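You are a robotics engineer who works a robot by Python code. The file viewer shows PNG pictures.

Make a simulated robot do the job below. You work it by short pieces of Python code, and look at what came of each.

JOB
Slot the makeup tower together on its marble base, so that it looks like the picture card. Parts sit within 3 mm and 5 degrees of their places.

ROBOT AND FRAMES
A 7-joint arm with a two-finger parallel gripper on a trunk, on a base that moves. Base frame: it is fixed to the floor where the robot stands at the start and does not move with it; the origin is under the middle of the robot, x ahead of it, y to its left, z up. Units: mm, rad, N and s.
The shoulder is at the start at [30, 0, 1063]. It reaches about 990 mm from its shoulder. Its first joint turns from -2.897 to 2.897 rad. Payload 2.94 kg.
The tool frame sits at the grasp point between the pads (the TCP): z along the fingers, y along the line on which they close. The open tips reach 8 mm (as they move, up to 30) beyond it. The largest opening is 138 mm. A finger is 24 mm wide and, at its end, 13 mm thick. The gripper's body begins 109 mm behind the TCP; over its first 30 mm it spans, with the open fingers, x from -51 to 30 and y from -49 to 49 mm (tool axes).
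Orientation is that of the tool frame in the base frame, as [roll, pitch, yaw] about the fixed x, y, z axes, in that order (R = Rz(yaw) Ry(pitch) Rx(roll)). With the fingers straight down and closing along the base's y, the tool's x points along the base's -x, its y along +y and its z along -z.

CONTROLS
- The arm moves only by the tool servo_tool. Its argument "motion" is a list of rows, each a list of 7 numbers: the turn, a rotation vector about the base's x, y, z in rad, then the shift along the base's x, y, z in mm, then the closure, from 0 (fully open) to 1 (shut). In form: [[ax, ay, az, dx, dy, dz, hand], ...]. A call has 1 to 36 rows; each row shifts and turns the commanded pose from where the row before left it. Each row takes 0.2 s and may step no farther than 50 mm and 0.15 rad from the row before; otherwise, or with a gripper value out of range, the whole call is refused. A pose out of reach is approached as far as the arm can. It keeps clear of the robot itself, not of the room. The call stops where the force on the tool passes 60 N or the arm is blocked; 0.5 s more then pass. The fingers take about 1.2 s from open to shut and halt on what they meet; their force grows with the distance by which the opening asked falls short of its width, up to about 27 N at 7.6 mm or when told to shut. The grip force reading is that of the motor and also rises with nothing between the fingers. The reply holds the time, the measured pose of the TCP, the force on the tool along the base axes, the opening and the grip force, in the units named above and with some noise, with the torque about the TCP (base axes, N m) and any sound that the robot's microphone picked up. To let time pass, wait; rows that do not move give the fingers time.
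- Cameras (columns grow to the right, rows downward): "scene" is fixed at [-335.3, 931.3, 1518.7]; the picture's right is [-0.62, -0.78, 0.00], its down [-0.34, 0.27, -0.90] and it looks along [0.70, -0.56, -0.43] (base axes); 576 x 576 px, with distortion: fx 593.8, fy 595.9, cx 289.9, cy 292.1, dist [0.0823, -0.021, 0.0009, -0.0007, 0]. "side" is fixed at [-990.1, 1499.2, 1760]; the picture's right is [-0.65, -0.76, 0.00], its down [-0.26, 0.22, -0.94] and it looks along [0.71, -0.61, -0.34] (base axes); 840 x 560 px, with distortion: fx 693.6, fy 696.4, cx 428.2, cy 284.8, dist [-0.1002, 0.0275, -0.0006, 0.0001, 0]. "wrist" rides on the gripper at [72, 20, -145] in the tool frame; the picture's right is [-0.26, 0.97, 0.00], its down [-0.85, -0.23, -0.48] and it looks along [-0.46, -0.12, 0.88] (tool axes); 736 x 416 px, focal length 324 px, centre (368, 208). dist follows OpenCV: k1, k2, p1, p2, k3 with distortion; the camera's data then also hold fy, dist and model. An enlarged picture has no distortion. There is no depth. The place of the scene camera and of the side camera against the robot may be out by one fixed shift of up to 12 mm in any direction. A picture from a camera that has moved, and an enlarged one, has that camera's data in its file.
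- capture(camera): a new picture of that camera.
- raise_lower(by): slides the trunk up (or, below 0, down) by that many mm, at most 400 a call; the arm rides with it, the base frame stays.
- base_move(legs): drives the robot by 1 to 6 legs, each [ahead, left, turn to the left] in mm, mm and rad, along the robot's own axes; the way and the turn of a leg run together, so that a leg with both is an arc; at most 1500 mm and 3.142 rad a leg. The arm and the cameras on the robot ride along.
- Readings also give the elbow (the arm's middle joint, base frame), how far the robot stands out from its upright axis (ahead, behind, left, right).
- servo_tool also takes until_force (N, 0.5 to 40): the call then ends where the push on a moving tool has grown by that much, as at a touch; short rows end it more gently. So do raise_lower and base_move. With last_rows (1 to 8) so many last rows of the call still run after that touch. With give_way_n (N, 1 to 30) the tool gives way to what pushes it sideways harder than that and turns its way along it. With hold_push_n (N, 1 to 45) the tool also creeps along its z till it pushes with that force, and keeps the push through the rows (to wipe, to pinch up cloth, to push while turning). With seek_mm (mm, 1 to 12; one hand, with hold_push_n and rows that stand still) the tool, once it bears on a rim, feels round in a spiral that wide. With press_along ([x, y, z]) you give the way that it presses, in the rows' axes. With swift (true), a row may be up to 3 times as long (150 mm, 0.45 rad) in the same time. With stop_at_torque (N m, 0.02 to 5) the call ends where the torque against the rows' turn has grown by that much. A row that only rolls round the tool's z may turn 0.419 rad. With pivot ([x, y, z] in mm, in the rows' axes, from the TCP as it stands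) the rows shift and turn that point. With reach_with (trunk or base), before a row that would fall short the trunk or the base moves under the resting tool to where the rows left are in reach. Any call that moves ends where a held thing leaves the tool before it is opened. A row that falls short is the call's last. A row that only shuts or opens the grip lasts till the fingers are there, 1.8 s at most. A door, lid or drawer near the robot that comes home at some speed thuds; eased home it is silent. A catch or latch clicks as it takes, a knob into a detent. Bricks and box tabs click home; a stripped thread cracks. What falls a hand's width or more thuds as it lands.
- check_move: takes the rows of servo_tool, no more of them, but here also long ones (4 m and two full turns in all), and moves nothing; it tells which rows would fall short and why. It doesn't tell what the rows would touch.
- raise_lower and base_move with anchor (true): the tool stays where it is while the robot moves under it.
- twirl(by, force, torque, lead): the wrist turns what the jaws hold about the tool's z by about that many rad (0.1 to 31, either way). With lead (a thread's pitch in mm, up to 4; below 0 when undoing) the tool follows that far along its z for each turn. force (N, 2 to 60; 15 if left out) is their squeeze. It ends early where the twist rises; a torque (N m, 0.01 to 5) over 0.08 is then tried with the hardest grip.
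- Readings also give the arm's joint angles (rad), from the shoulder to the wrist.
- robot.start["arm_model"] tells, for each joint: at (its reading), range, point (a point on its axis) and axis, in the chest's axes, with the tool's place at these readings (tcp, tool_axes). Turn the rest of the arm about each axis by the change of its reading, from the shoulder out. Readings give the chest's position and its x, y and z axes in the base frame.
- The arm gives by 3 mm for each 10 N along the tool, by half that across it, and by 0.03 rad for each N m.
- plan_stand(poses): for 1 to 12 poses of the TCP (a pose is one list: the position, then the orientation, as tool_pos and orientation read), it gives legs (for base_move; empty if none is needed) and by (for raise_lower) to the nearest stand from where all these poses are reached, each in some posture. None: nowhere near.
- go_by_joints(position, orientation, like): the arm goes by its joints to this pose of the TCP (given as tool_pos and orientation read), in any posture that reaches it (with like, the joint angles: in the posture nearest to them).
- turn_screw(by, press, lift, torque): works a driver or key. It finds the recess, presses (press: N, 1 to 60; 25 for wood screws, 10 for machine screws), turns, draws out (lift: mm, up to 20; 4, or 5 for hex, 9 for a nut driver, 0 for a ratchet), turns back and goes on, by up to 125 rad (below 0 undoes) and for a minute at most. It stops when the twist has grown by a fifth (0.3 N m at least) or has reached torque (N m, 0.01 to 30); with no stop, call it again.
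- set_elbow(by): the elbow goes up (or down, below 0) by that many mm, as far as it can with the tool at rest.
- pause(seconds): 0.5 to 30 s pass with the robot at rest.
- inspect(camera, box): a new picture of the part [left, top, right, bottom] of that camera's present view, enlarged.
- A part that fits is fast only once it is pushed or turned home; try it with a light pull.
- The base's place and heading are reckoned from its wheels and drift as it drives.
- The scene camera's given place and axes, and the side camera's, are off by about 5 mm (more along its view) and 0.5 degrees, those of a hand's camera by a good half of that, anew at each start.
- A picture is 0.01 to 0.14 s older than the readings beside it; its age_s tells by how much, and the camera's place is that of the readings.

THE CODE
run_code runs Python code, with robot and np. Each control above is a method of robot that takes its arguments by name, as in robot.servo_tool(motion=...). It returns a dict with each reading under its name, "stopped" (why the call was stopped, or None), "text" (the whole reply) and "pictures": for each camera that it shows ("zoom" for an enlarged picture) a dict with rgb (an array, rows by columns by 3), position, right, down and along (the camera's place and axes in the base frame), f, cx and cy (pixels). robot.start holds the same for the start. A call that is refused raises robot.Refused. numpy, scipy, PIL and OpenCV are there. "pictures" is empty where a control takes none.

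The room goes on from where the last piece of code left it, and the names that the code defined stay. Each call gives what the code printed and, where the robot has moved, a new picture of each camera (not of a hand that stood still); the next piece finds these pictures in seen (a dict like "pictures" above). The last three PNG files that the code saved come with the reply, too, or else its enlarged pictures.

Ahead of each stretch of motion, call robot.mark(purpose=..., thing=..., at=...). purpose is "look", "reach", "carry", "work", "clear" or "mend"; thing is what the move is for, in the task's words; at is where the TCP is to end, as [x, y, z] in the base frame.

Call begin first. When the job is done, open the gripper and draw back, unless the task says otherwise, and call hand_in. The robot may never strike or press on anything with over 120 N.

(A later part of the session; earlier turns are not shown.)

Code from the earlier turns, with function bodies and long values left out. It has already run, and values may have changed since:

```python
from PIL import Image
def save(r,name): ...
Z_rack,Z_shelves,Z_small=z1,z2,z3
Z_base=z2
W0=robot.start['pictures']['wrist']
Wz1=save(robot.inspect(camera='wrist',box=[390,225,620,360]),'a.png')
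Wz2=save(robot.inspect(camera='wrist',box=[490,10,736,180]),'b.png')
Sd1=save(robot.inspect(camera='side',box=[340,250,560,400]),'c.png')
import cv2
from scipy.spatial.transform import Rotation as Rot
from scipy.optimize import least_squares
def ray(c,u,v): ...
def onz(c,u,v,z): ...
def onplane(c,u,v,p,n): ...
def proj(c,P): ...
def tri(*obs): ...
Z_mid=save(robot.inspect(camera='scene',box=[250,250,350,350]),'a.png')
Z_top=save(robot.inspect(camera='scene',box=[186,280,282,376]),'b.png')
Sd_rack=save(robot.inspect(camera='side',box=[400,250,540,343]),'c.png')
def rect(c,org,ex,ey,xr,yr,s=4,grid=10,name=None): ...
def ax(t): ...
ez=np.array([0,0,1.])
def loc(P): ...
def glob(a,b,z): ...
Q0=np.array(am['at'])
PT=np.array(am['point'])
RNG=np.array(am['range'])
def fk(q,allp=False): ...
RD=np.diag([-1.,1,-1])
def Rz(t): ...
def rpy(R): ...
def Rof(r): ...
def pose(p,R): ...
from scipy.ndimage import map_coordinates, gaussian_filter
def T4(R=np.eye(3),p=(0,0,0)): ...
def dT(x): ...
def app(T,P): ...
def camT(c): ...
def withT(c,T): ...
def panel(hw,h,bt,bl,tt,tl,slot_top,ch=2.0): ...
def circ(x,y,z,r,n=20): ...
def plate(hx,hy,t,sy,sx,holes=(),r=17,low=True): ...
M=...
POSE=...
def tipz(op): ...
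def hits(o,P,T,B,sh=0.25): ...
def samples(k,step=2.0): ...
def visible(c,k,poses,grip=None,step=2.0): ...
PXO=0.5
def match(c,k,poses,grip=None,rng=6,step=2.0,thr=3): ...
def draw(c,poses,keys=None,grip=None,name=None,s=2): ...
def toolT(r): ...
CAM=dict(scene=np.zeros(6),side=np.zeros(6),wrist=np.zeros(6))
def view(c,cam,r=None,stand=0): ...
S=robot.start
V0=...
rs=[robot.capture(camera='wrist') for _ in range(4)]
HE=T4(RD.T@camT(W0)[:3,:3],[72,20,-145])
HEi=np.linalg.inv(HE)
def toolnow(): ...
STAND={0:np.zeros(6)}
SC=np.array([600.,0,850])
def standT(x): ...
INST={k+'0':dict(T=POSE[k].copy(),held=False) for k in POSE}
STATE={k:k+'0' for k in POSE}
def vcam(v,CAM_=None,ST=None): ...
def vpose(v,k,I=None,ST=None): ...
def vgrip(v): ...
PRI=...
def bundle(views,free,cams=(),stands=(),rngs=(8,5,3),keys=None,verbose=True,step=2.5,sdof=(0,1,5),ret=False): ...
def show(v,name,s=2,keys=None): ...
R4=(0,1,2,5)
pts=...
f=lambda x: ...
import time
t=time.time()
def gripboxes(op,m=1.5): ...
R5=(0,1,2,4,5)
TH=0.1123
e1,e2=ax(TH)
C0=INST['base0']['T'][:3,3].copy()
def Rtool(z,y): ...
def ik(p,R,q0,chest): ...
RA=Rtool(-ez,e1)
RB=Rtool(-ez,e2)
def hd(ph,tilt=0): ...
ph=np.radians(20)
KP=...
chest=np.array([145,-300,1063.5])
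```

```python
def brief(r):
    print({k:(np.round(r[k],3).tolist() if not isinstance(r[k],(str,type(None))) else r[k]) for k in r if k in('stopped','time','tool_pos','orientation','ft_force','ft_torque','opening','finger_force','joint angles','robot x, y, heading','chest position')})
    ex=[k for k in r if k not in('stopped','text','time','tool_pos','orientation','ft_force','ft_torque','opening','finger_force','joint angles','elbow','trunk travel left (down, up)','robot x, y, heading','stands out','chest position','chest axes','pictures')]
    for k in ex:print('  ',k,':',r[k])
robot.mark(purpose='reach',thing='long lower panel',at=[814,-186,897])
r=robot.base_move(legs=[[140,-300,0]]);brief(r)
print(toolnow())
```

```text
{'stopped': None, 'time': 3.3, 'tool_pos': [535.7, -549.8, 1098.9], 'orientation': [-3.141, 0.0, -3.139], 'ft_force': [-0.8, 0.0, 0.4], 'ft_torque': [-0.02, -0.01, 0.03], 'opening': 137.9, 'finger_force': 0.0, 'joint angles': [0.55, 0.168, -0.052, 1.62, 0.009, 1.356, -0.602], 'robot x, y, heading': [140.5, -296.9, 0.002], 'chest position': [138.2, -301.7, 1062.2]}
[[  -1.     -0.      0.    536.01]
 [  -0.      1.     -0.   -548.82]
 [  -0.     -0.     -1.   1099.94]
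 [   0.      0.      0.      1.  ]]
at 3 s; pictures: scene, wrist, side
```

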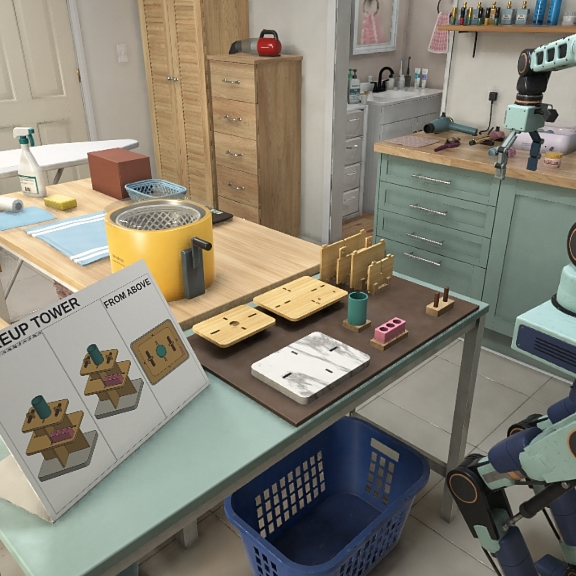

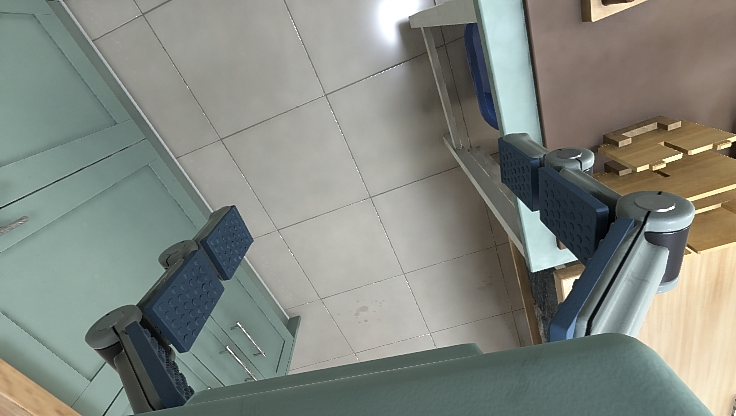

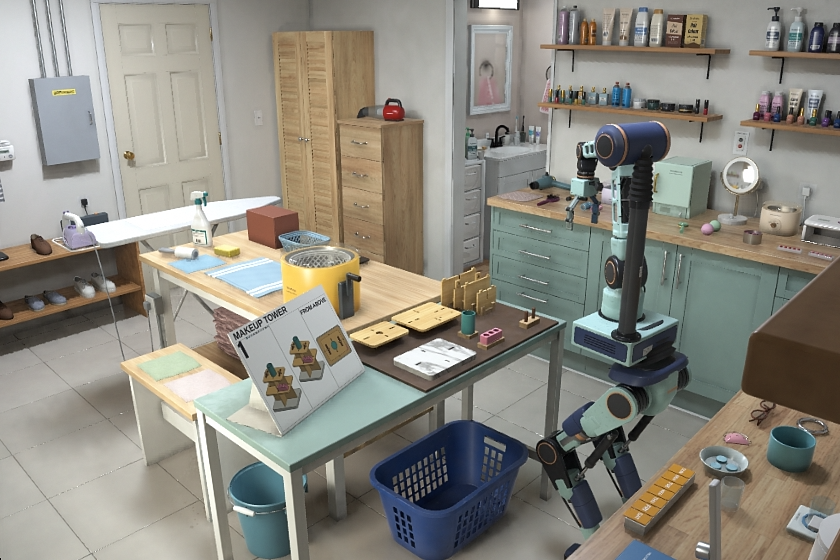

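```python
from scipy.ndimage import gaussian_filter1d, uniform_filter1d
from scipy.spatial.transform import Slerp
STAND[1]=np.zeros(6);CUR=1;LAST=r;HAND=0.0
def cl(op): return float(np.clip(1-op/138,0,1))
def rows_for(wps,v=42,w=.13,acc=.34,blend=25,T=None,hand=None,end=None):
    T=toolnow() if T is None else T
    P=[T[:3,3]];R=[T[:3,:3]];H=[HAND if hand is None else hand]
    for wp in wps:
        P.append(np.array(wp[0],float));R.append(R[-1] if len(wp)<2 or wp[1] is None else wp[1]);H.append(H[-1] if len(wp)<3 or wp[2] is None else wp[2])
    Rr=Rot.from_matrix(np.array(R));P=np.array(P)
    L=[max(np.linalg.norm(P[i+1]-P[i])/v,(Rr[i+1]*Rr[i].inv()).magnitude()/w,1e-3) for i in range(len(P)-1)]
    s=np.r_[0,np.cumsum(L)];N=2000;ss=np.linspace(0,s[-1],N)
    Pd=np.stack([np.interp(ss,s,P[:,i]) for i in range(3)],1);Q=Slerp(s,Rr)(np.clip(ss,0,s[-1])).as_quat()
    for i in range(1,N):
        if Q[i]@Q[i-1]<0:Q[i]*=-1
    X=np.c_[Pd,Q];k=min(N-1,int(blend/v/s[-1]*N))
    if k>1 and len(wps)>1:
        Xp=np.r_[2*X[0]-X[k:0:-1],X,2*X[-1]-X[-2:-k-2:-1]];X=uniform_filter1d(Xp,2*k+1,axis=0)[k:k+N]
    n=1
    while True:
        pr=np.minimum(1,np.minimum((np.arange(n)+.7)*acc,(n-np.arange(n)-.3)*(end or acc)))
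        if pr.sum()>=s[-1]:break
        n+=1
    u=np.r_[0,np.cumsum(pr)]/pr.sum()*s[-1]
    Y=np.stack([np.interp(u,ss,X[:,i]) for i in range(7)],1);Rq=Rot.from_quat(Y[:,3:]);h=np.interp(u,s,H)
    return [[*map(float,(Rq[i+1]*Rq[i].inv()).as_rotvec()),*map(float,Y[i+1,:3]-Y[i,:3]),float(np.clip(h[i+1],0,1))] for i in range(n)]
LOG=[]
def run(rows,**kw):
    global LAST,HAND
    assert len(rows)<=36,len(rows)
    r=robot.servo_tool(motion=rows,**kw);LAST=r;HAND=rows[-1][6];brief(r);LOG.append((r['time'],toolT(r),toolnow(),r['joint angles'],r['ft_force'],r['ft_torque']));return r
def go(wps,kw={},**o):
    r=run(rows_for(wps,**o),**kw);T=toolnow()
    Rl=[w[1] for w in wps if len(w)>1 and w[1] is not None]
    print('  err',T[:3,3]-wps[-1][0],Rot.from_matrix(T[:3,:3]@Rl[-1].T).as_rotvec()*1000 if Rl else '');return r
def snap(cam,box=None):
    p=robot.inspect(camera=cam,box=[int(x) for x in box])['pictures']['zoom'] if box is not None else robot.capture(camera=cam)['pictures'][cam]
    v=view(p,cam,LAST,CUR);v['tool']=toolnow();v['st']=dict(STATE);return v
SIZE=dict(scene=(576,576),side=(840,560),wrist=(736,416))
def look(cam,P,w):
    c=robot.capture(camera=cam)['pictures'][cam];u,v=proj(c,P);W,H=SIZE[cam];h=w*H/W
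    u=np.clip(u,w/2,W-w/2);v=np.clip(v,h/2,H-h/2);return snap(cam,[u-w/2,v-h/2,u+w/2,v+h/2])
def quad(): return [snap('wrist',b) for b in([0,0,380,215],[356,0,736,215],[0,201,380,416],[356,201,736,416])]
V1=[snap('wrist',[436,90,736,260])]
mid_p=glob(215,-440,1040)
Rm=Rz(-1.0)@RD
rows=rows_for([(mid_p,Rm,cl(70))]);print(len(rows),robot.check_move(motion=rows)['text'])
go([(mid_p,Rm,cl(70))])
V2=quad()
```

```text
13 every row is in reach
{'stopped': None, 'time': 6.5, 'tool_pos': [762.4, -208.6, 1039.9], 'orientation': [-3.14, 0.0, 2.144], 'ft_force': [0.1, -0.2, -0.6], 'ft_torque': [0.02, 0.02, 0.03], 'opening': 68.5, 'finger_force': 0.1, 'joint angles': [-0.143, 0.67, 0.021, 1.033, -0.012, 1.44, 1.161], 'robot x, y, heading': [140.6, -297.1, 0.002], 'chest position': [138.3, -302.1, 1062.2]}
   joints allow a turn about the tool's z of : [2.094, -4.538]
  err [-0.44  0.21  0.2 ] [1.18 0.91 2.64]
at 7 s; pictures: scene, wrist, side, 043_zoom.png, 045_zoom.png, 047_zoom.png
```

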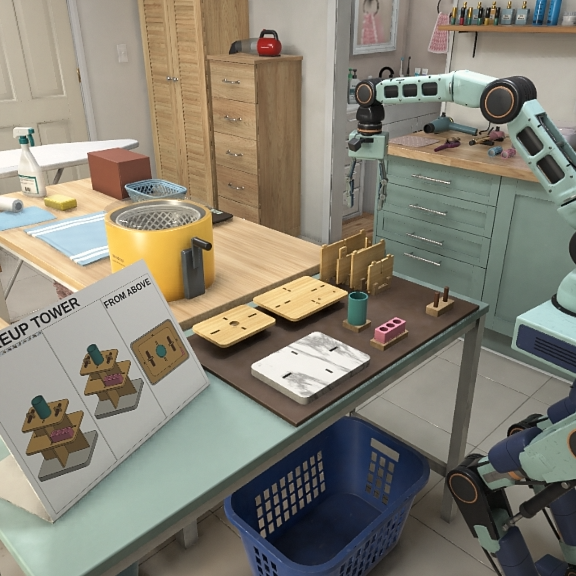

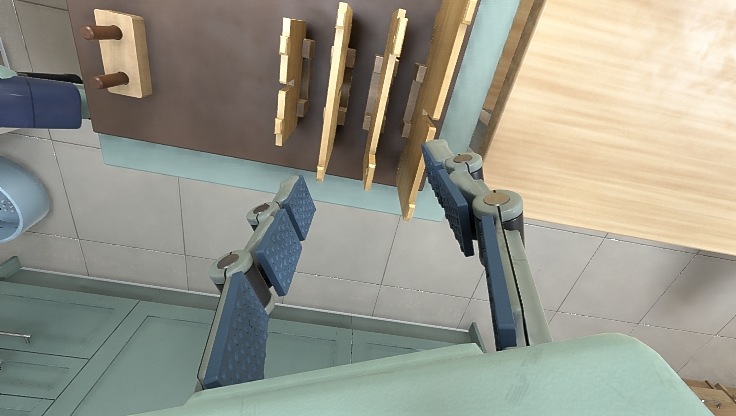

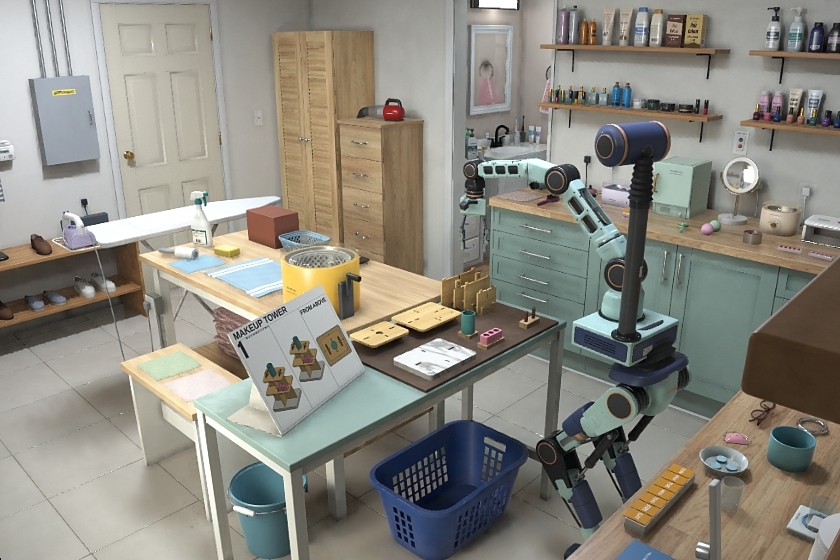

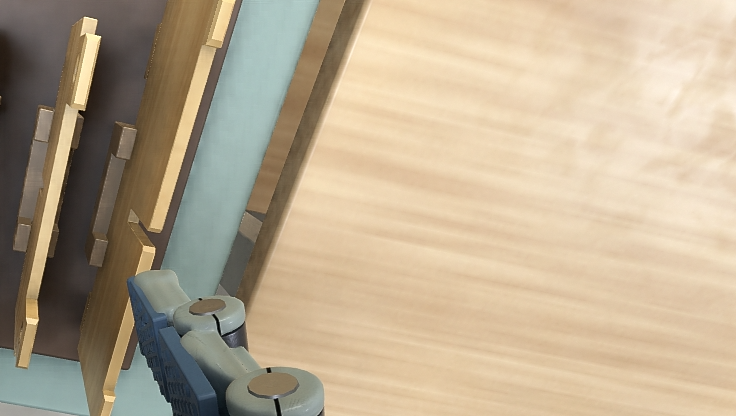

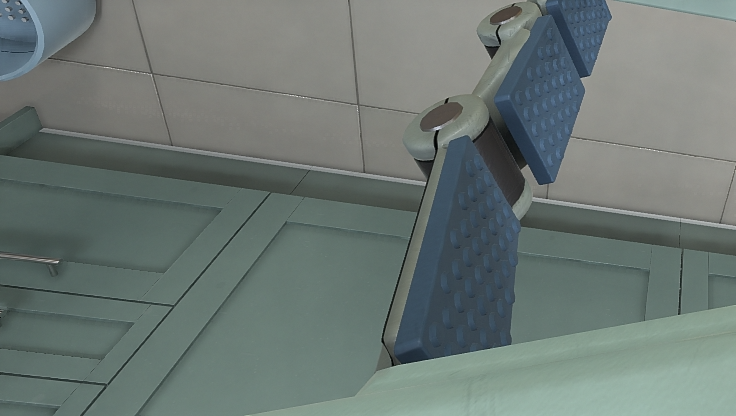

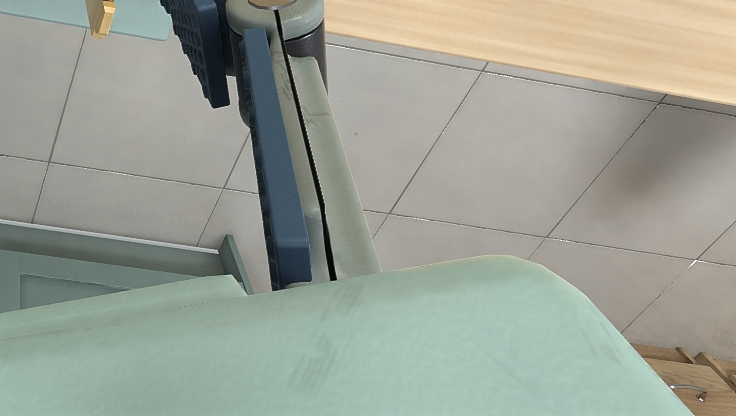

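```python
B=[]
for a in (0,45,90,135):
    for s in(-1,1):
        B.append([(a+min(s*3.5,s*12),-38,-15),(a+max(s*3.5,s*12),38,0.5)])
        for y in(-30,30):B.append([(a+min(s*3.5,s*12),y-8,-15),(a+max(s*3.5,s*12),y+8,19)])
M['rack']=dict(E=np.zeros((0,2,3)),B=np.array(B,float))
INST['rack0']=dict(T=T4(Rz(TH),INST['C0']['T'][:3,3]),held=False);STATE['rack']='rack0'
for v in V0+V1+V2:v['st']['rack']='rack0'
V2=V2[:2]
def score(v,keys=None):
    c=vcam(v);ps={k:vpose(v,k) for k in v['st']}
    W=np.concatenate([app(ps[k],visible(c,k,ps,vgrip(v),3)[0].reshape(-1,3)) for k in (keys or ps) if len(M[k]['E'])])
    g=np.sqrt(sum((gaussian_filter(c['rgb'].astype(np.float32),(1,1,0),order=o)**2).sum(2) for o in((1,0,0),(0,1,0))))
    g=gaussian_filter(np.minimum(g,12),1.2)
    return lambda d:map_coordinates(g,(proj(c,W+d)-.5).T[::-1],order=1).sum()
def search(vs,keys=None,r=(10,10,4),st=.7):
    fs=[score(v,keys) for v in vs]
    G=np.stack(np.meshgrid(*[np.arange(-x,x+.01,st if i<2 else 1) for i,x in enumerate(r)]),-1).reshape(-1,3)
    sc=np.array([sum(f(d) for f in fs) for d in G]);return G[sc.argmax()]
d=search(V1+V2);print(d)
STAND[1][:3]=-d*[1,1,0]
FREE0={n:(R5 if n[0] in 'ABCD' else R4) for n in INST if n!='rack0'}
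bundle(V0+V1+V2,FREE0,cams=('scene','side','wrist'),stands=(1,),rngs=(5,4,3,2.5))
show(V2[0],'a.png');show(V2[1],'b.png');show(V1[0],'c.png');
```

```text
[ 1.2  1.9 -4. ]
scene 0.0 A:230/0.18 B:218/0.14 C:175/0.20 D:167/0.18 mid:243/0.06
scene 0.0 A:87/0.18 D:103/0.24 base:87/0.07 mid:496/0.05 top:103/0.07
scene 0.0 base:46/0.08 mid:129/0.06 top:363/0.05
scene 0.0 base:340/0.06 mid:257/0.06 top:127/0.09
side 0.0 A:222/0.08 B:194/0.14 C:175/0.15 D:147/0.16 base:340/0.07 mid:496/0.07 top:363/0.06
side 0.0 A:223/0.15 B:195/0.21 C:175/0.21 D:148/0.29 base:32/0.24 mid:451/0.10 top:33/0.11
wrist 0.0 A:2/0.58 B:110/0.45 C:172/0.26 D:1/0.59 mid:45/0.06
wrist 0.0 base:166/0.21
wrist 3.3 A:17/0.20 B:28/0.22 C:132/0.31 D:7/0.50
wrist 6.5 B:219/0.27 C:188/0.40 D:114/0.29
wrist 6.5 A:241/0.33 D:245/0.26
scene [-3.45 -0.25 -2.71] [-2.84  0.07  1.49]
side [-3.34 -2.86 -3.1 ] [ 1.66 -1.54  0.32]
wrist [-0.81  1.65  1.91] [-0.28  3.49 -1.71]
stand 1 [4.35 0.71 0.  ] [ 0.    0.   -7.43]
A0 [ 818.99 -187.72  808.65] [  0.17  -3.16 107.58] [ 272.65 -425.11  808.65]
B0 [ 730.06 -198.11  808.34] [  0.07  -1.15 108.13] [ 183.12 -425.47  808.34]
C0 [ 685.65 -203.16  808.25] [  0.18  -3.43 109.86] [ 138.42 -425.51  808.25]
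D0 [ 774.48 -192.88  808.51] [  0.1   -1.84 108.37] [ 227.85 -425.25  808.51]
base0 [504.03 203.35 810.18] [  0.     0.   112.31] [  3.5   -1.2  810.18]
mid0 [738.48  38.9  830.53] [  0.   0. 112.] [ 218.05 -190.9   830.53]
top0 [723.92 258.45 830.5 ] [  0.    0.  112.1] [228.19  28.9  830.5 ]
Traceback (most recent call last):
  File "code15", line 58, in show
    def show(v,name,s=2,keys=None): return draw(vcam(v),{k:vpose(v,k) for k in v['st']},keys,vgrip(v),name,s)
                                           ~~~~^^^^^^^^^^^^^^^^^^^^^^^^^^^^^^^^^^^^^^^^^^^^^^^^^^^^^^^^^^^^^^
  File "code14", line 105, in draw
    P,_=visible(c,k,poses,grip,1.5)
        ~~~~~~~^^^^^^^^^^^^^^^^^^^^
  File "code14", line 78, in visible
    P,D=samples(k,step);W=app(poses[k],P);o=np.array(c['position'])
                          ~~~^^^^^^^^^^^^
  File "code14", line 6, in app
    def app(T,P): return np.asarray(P)@T[:3,:3].T+T[:3,3]
                         ~~~~~~~~~~~~~^~~~~~~~~~~
ValueError: matmul: Input operand 1 has a mismatch in its core dimension 0, with gufunc signature (n?,k),(k,m?)->(n?,m?) (size 3 is different from 0)
at 7 s; pictures: none, as the robot has not moved
```

```python
def show(v,name,s=2,keys=None): return draw(vcam(v),{k:vpose(v,k) for k in v['st']},keys or [k for k in v['st'] if len(M[k]['E'])],vgrip(v),name,s)
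def vec(T): return np.r_[T[:3,3],Rot.from_matrix(T[:3,:3]).as_rotvec()]
def rebase(s):
    X=np.linalg.inv(standT(STAND[s]))
    for n,i in INST.items():
        if not i['held']:i['T']=X@i['T']
    for cam,c in(('scene',Z_rack),('side',Sd1)):CAM[cam]=vec(np.linalg.inv(camT(c))@X@camT(c)@dT(CAM[cam]))
    for k in STAND:STAND[k]=vec(T4(p=-SC)@X@standT(STAND[k])@T4(p=SC))
rebase(1)
def upd():
    global TH,e1,e2,C0,RA,RB
    T=INST[STATE['base']]['T'];TH=np.arctan2(T[1,0],T[0,0]);e1,e2=ax(TH);C0=T[:3,3].copy();RA=Rtool(-ez,e1);RB=Rtool(-ez,e2)
upd();print(TH,C0)
def PT_(k): return INST[STATE[k]]['T']
TA=PT_('A');print(TA[:3,3])
Rg=Rtool(-ez,TA[:3,0])
go([(app(TA,[0,0,175]),Rg,cl(32)),(app(TA,[0,0,143]),Rg,cl(28))])
V3=[snap('wrist',[170,0,550,215]),snap('wrist',[150,120,530,335]),snap('wrist',[0,0,380,215])]
S3=look('scene',app(TA,[0,0,120]),100)
bundle(V0+V1+V2+V3,FREE0,cams=('scene','side','wrist'),stands=(0,),rngs=(7,5,3,2.5));upd()
show(V3[0],'a.png');show(V3[1],'b.png');show(S3,'c.png');
```

```text
0.11974395561924309 [498.18 201.89 810.18]
[ 816.03 -186.83  808.65]
{'stopped': None, 'time': 8.3, 'tool_pos': [815.2, -187.0, 951.1], 'orientation': [3.142, 0.005, 1.688], 'ft_force': [-0.6, 0.6, 1.0], 'ft_torque': [0.01, 0.02, 0.02], 'opening': 29.2, 'finger_force': 0.1, 'joint angles': [-0.202, 0.922, -0.066, 0.836, 0.049, 1.386, 1.609], 'robot x, y, heading': [140.6, -297.1, 0.002], 'chest position': [138.3, -302.1, 1062.2]}
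   joints allow a turn about the tool's z of : [1.571, -4.887]
  err [ 0.88  0.77 -0.18] [-3.85 -2.25  3.23]
scene 0.0 A:227/0.17 B:214/0.14 C:165/0.16 D:165/0.24 mid:243/0.05
scene 0.0 A:85/0.15 D:101/0.26 base:87/0.06 mid:496/0.06 top:103/0.07
scene 0.0 base:46/0.15 mid:129/0.05 top:363/0.05
scene 0.0 base:340/0.08 mid:257/0.06 top:127/0.09
side 0.0 A:220/0.10 B:194/0.13 C:165/0.14 D:145/0.16 base:340/0.07 mid:496/0.07 top:363/0.06
side 0.0 A:221/0.16 B:193/0.17 C:165/0.22 D:146/0.32 base:32/0.26 mid:451/0.09 top:33/0.11
wrist 0.0 B:84/0.66 C:160/0.34 D:1/0.72 mid:7/0.05
wrist 0.0 base:167/0.27
wrist 3.3 A:28/0.05 B:31/0.28 C:132/0.47 D:20/0.18
wrist 6.5 B:219/0.24 C:189/0.41 D:102/0.36
wrist 6.5 A:208/0.44 D:220/0.29
wrist 8.3 A:134/0.23 B:173/0.22 C:58/0.52 D:133/0.43
wrist 8.3 A:103/0.22 B:104/0.31 C:115/0.34 D:52/0.35
wrist 8.3 A:128/0.25 B:176/0.20 C:98/0.40 D:133/0.37
scene [ 1.24  0.87 -3.5 ] [-2.6  -2.82 -0.02]
side [ 3.92 -1.69 -3.41] [ 1.88 -4.46 -0.94]
wrist [2.81 1.89 1.55] [-1.95 -1.18  1.23]
stand 0 [-3.69 -0.57  0.  ] [0.   0.   6.11]
A0 [ 818.46 -186.8   808.41] [  0.     0.19 111.46] [ 271.56 -424.16  808.41]
B0 [ 729.53 -197.32  808.14] [ -0.06   1.18 111.92] [ 182.01 -423.99  808.14]
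C0 [ 685.16 -202.64  808.08] [  0.04  -0.57 112.77] [ 137.33 -423.97  808.08]
D0 [ 774.08 -192.22  808.37] [  0.02  -0.35 110.93] [ 226.85 -424.25  808.37]
base0 [502.33 203.26 810.04] [  0.     0.   115.29] [  4.29   0.87 810.04]
mid0 [737.49  39.43 830.28] [  0.     0.   115.46] [ 218.19 -189.89  830.28]
top0 [722.16 258.94 830.25] [  0.     0.   115.62] [229.19  29.89 830.25]
at 8 s; pictures: scene, wrist, side, a.png, b.png, c.png
```

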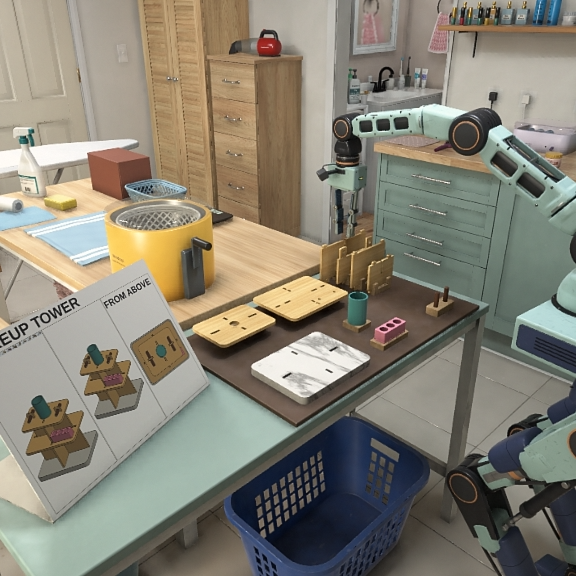

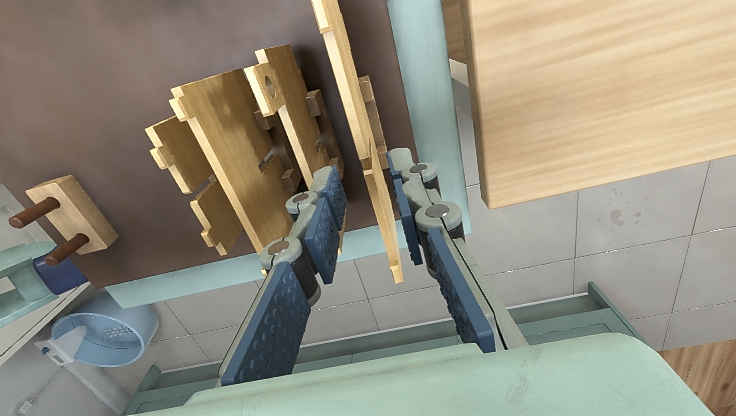

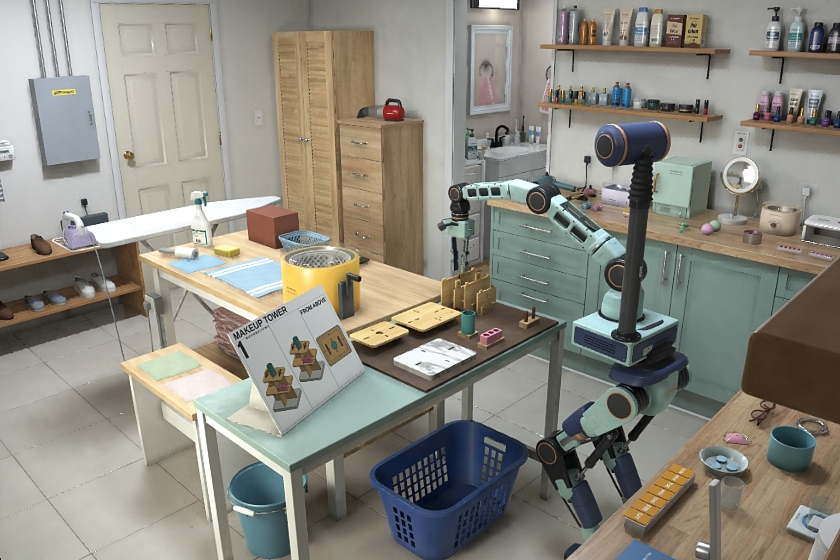

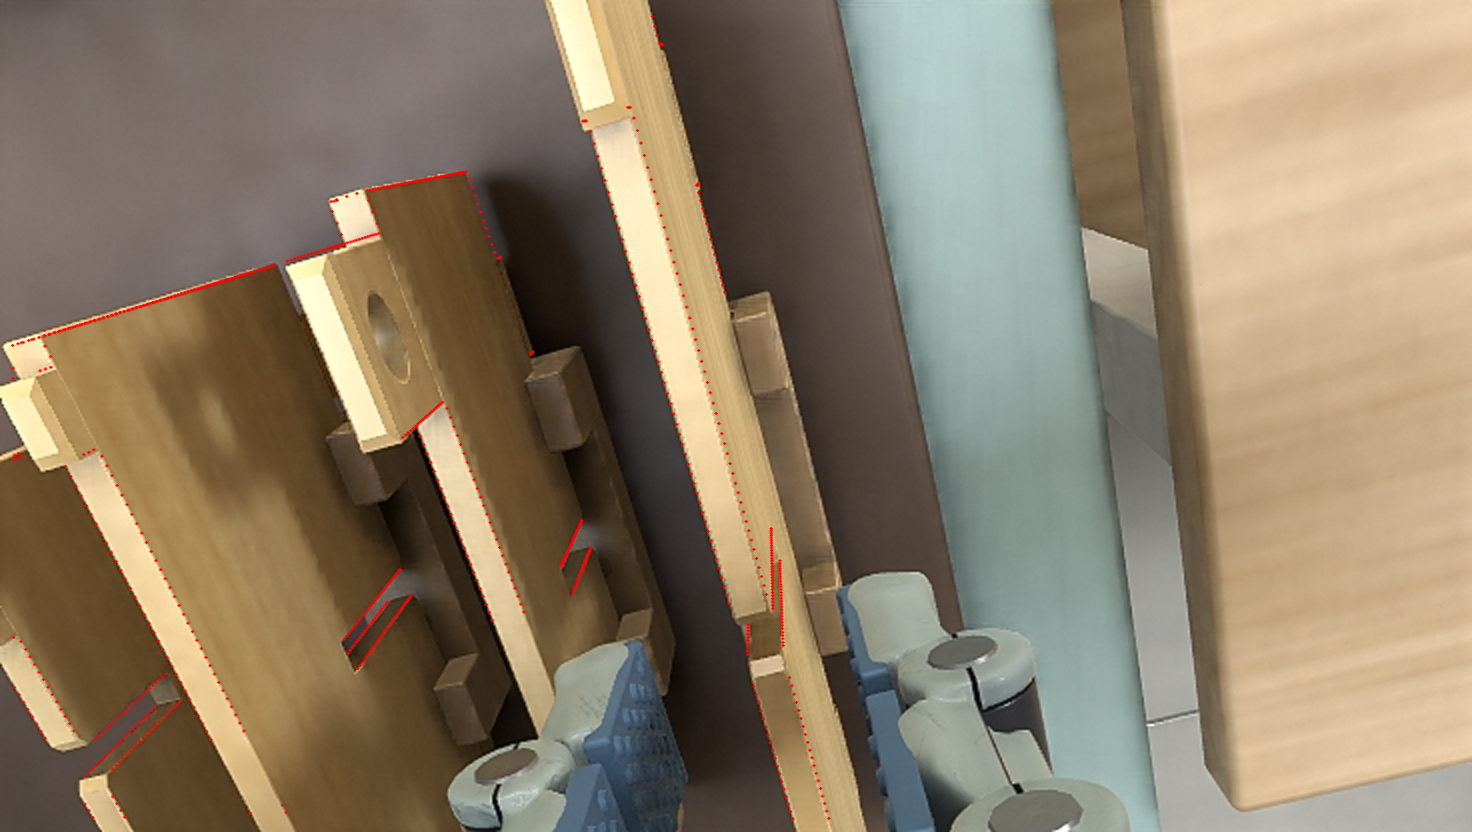

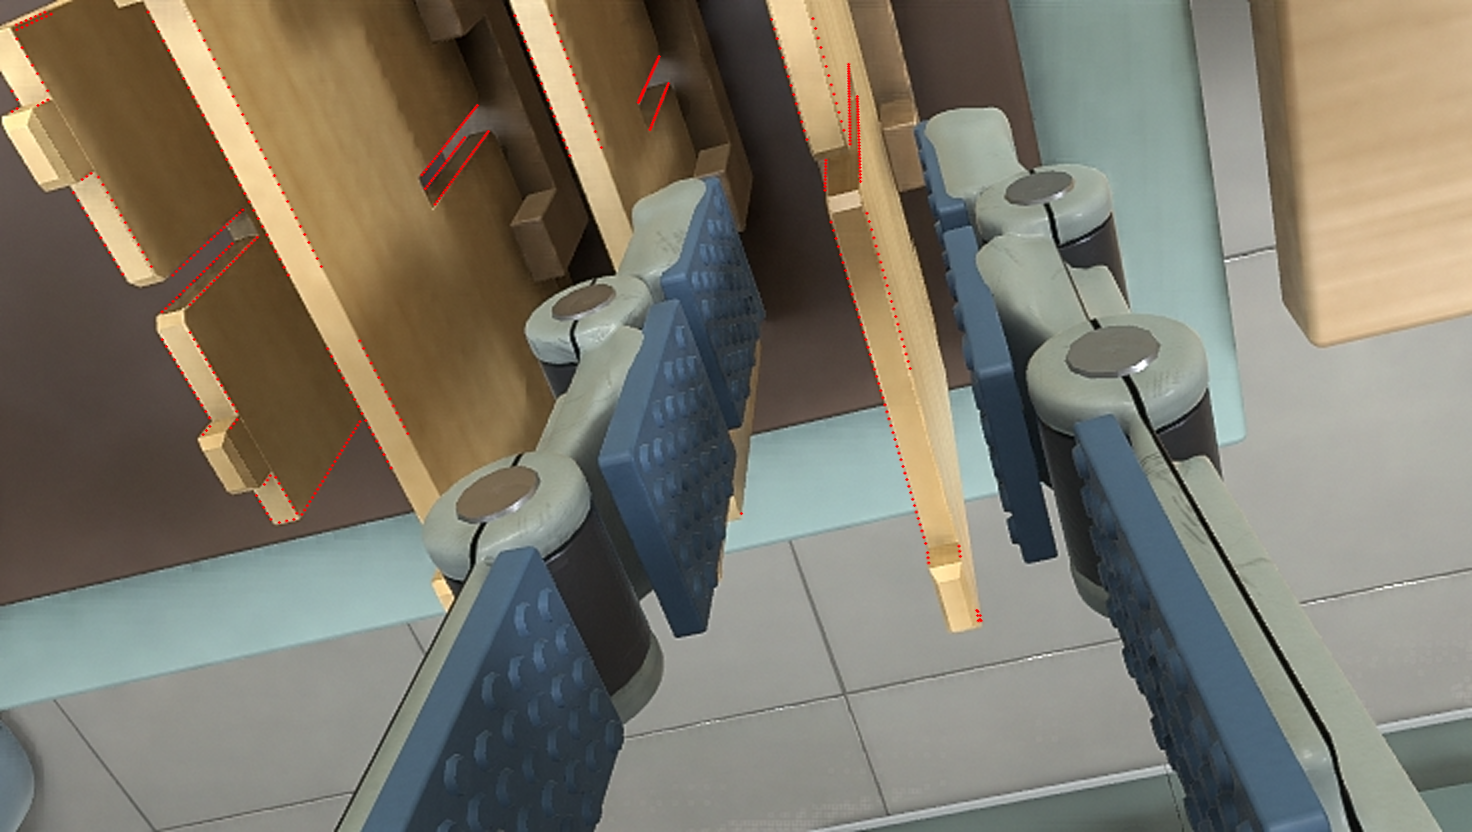

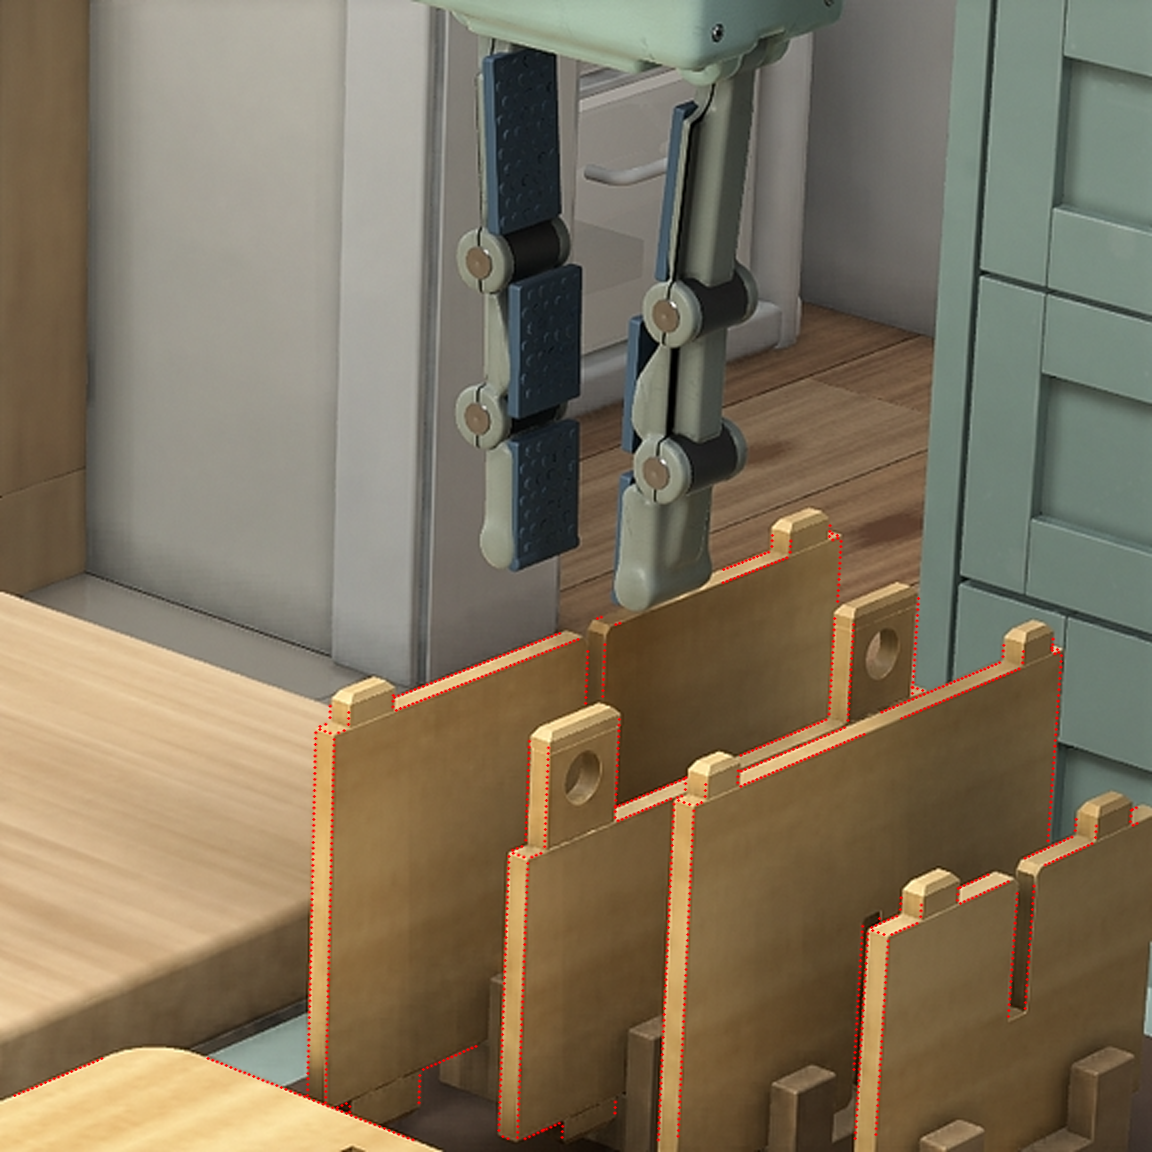

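```python
Ti=np.linalg.inv(toolnow());cs,cw=vcam(S3),vcam(V3[1])
for a,b in(((478,419),(1039,187)),((479,263),(1112,351)),((657,473),(584,302)),((667,315),(498,493))):
    P,e=tri((cs,a[0]/2+.25,a[1]/2+.25),(cw,b[0]/2+.25,b[1]/2+.25));print(app(Ti,P),e)
T=toolnow()
print('tip',app(Ti,onplane(cs,520/2,571/2,app(T,[0,14.6,0]),T[:3,1])),app(Ti,onplane(cs,579/2,545/2,app(T,[0,14.6,0]),T[:3,1])),tipz(29.2))
print(Ti@PT_('A'))
```

```text
[10.83 29.71 -7.98] [0.07 0.07]
[ 11.05  30.75 -48.01] [0.11 0.11]
[ 10.5  -26.89  -7.91] [0.16 0.16]
[ 10.64 -27.75 -47.98] [0.36 0.36]
tip [11.05 14.6  27.87] [-11.57  14.6   27.04] 29.553518173911982
[[ -0.01   1.    -0.    -0.33]
 [  1.     0.01   0.     1.65]
 [  0.    -0.    -1.   143.06]
 [  0.     0.     0.     1.  ]]
at 8 s; pictures: none, as the robot has not moved
```

```python
TA=PT_('A');Rg=Rtool(-ez,TA[:3,0])
go([(app(TA,[-1.3,0,90]),Rg,cl(18))],v=25)
run([[0,0,0,0,0,0,1.0]])
print(np.linalg.inv(toolnow())@TA)
```

```text
{'stopped': None, 'time': 9.7, 'tool_pos': [816.6, -190.1, 896.2], 'orientation': [-3.135, 0.0, 1.679], 'ft_force': [0.0, -0.2, -0.5], 'ft_torque': [-0.02, -0.03, 0.01], 'opening': 18.3, 'finger_force': 0.1, 'joint angles': [-0.199, 0.967, -0.066, 0.906, 0.059, 1.279, 1.607], 'robot x, y, heading': [140.6, -297.1, 0.002], 'chest position': [138.5, -302.1, 1062.2]}
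   joints allow a turn about the tool's z of : [1.571, -4.887]
  err [-1.86 -0.91 -2.57] [ 3.52  7.62 -1.41]
{'stopped': None, 'time': 10.5, 'tool_pos': [817.6, -190.8, 897.5], 'orientation': [-3.141, -0.007, 1.679], 'ft_force': [0.6, -0.2, 0.4], 'ft_torque': [0.0, 0.04, 0.01], 'opening': 6.1, 'finger_force': 26.5, 'joint angles': [-0.195, 0.958, -0.065, 0.92, 0.063, 1.267, 1.604], 'robot x, y, heading': [140.6, -297.1, 0.002], 'chest position': [138.4, -302.1, 1062.2]}
   mean force : [-0.06, -0.05, 0.19]
   joints allow a turn about the tool's z of : [1.571, -4.887]
[[ 0.    1.    0.01  0.54]
 [ 1.   -0.    0.    2.39]
 [ 0.    0.01 -1.   88.93]
 [ 0.    0.    0.    1.  ]]
at 11 s; pictures: scene, wrist, side
```

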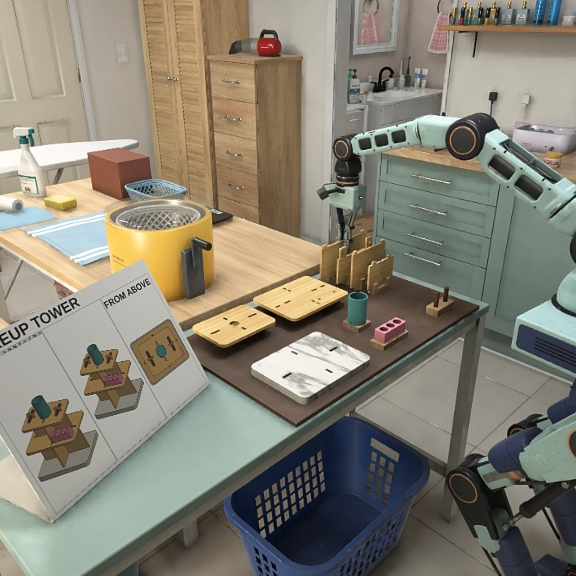

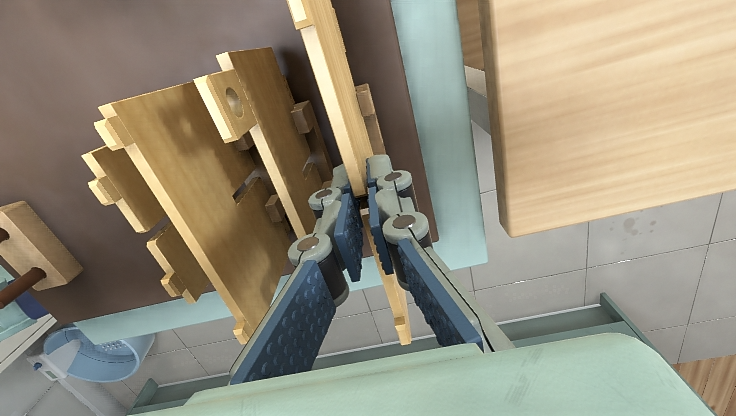

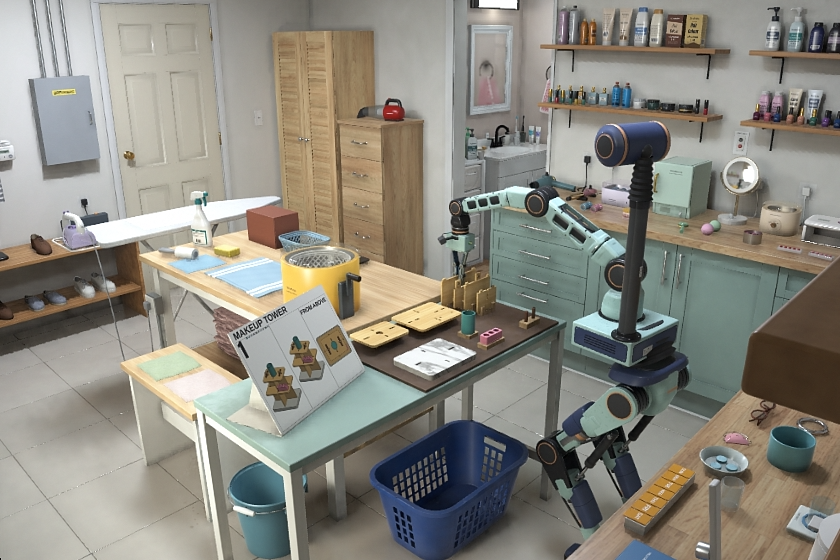

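```python
V4=[snap('wrist',[0,0,380,215]),snap('wrist',[0,150,380,365])]
def hold(k,name):
    INST[name]=dict(T=np.linalg.inv(toolnow())@PT_(k),held=True);STATE[k]=name
hold('A','A1')
for v in V4:v['st']['A']='A1'
def tp(k,p,R=None):
    T=T4(Rz(TH) if R is None else R,p)@np.linalg.inv(INST[STATE[k]]['T']);return T[:3,3],T[:3,:3]
robot.mark(purpose='carry',thing='long lower panel',at=tp('A',C0)[0].tolist())
T=toolnow();a0,b0,_=loc(TA[:3,3])
go([(T[:3,3]+[0,0,65],),tp('A',glob(a0-3,-235,898)),tp('A',glob(110,-55,898)),tp('A',glob(0,0,860)),tp('A',glob(0,0,832))],blend=25,acc=.28)
def views_at(P,w=130): return [look('scene',P,w),look('side',P,int(w*1.25)),snap('wrist',[170,0,550,215]),snap('wrist',[150,120,530,335]),snap('wrist',[0,0,380,215]),snap('wrist',[356,0,736,215])]
V5=views_at(glob(0,0,860),150)
ALL=V0+V1+V2+V3+V4
bundle(V5,{'A1':range(6)},keys=['A'],rngs=(8,5,3))
show(V5[0],'a.png');show(V5[2],'b.png');
```

```text
{'stopped': 'stopped in row 17: the held thing left the tool; the commanded pose is now the measured one', 'time': 14.9, 'tool_pos': [526.4, 189.3, 958.5], 'orientation': [-3.139, -0.002, 1.679], 'ft_force': [-1.0, 0.1, 0.0], 'ft_torque': [0.01, 0.01, -0.03], 'opening': 0.2, 'finger_force': 19.8, 'joint angles': [-0.951, 0.731, -0.023, 1.157, 0.019, 1.253, 2.393], 'robot x, y, heading': [140.6, -297.1, 0.002], 'chest position': [138.3, -302.0, 1062.3]}
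   joints allow a turn about the tool's z of : [0.698, -5.934]
   stopped in row 17 : the held thing left the tool; the commanded pose is now the measured one
  err [ 25.92 -10.65  38.03] [-5.55  1.37 -4.45]
scene 14.9 A:148/0.87
side 14.9 A:196/0.99
wrist 14.9 A:29/0.65
wrist 14.9 A:7/0.44
wrist 14.9 A:29/0.24
wrist 14.9 A:5/1.25
A1 [ 1.43 -0.64 88.92] [-2221.47 -2195.01   -54.84]
at 15 s; pictures: scene, wrist, side, a.png, b.png
```

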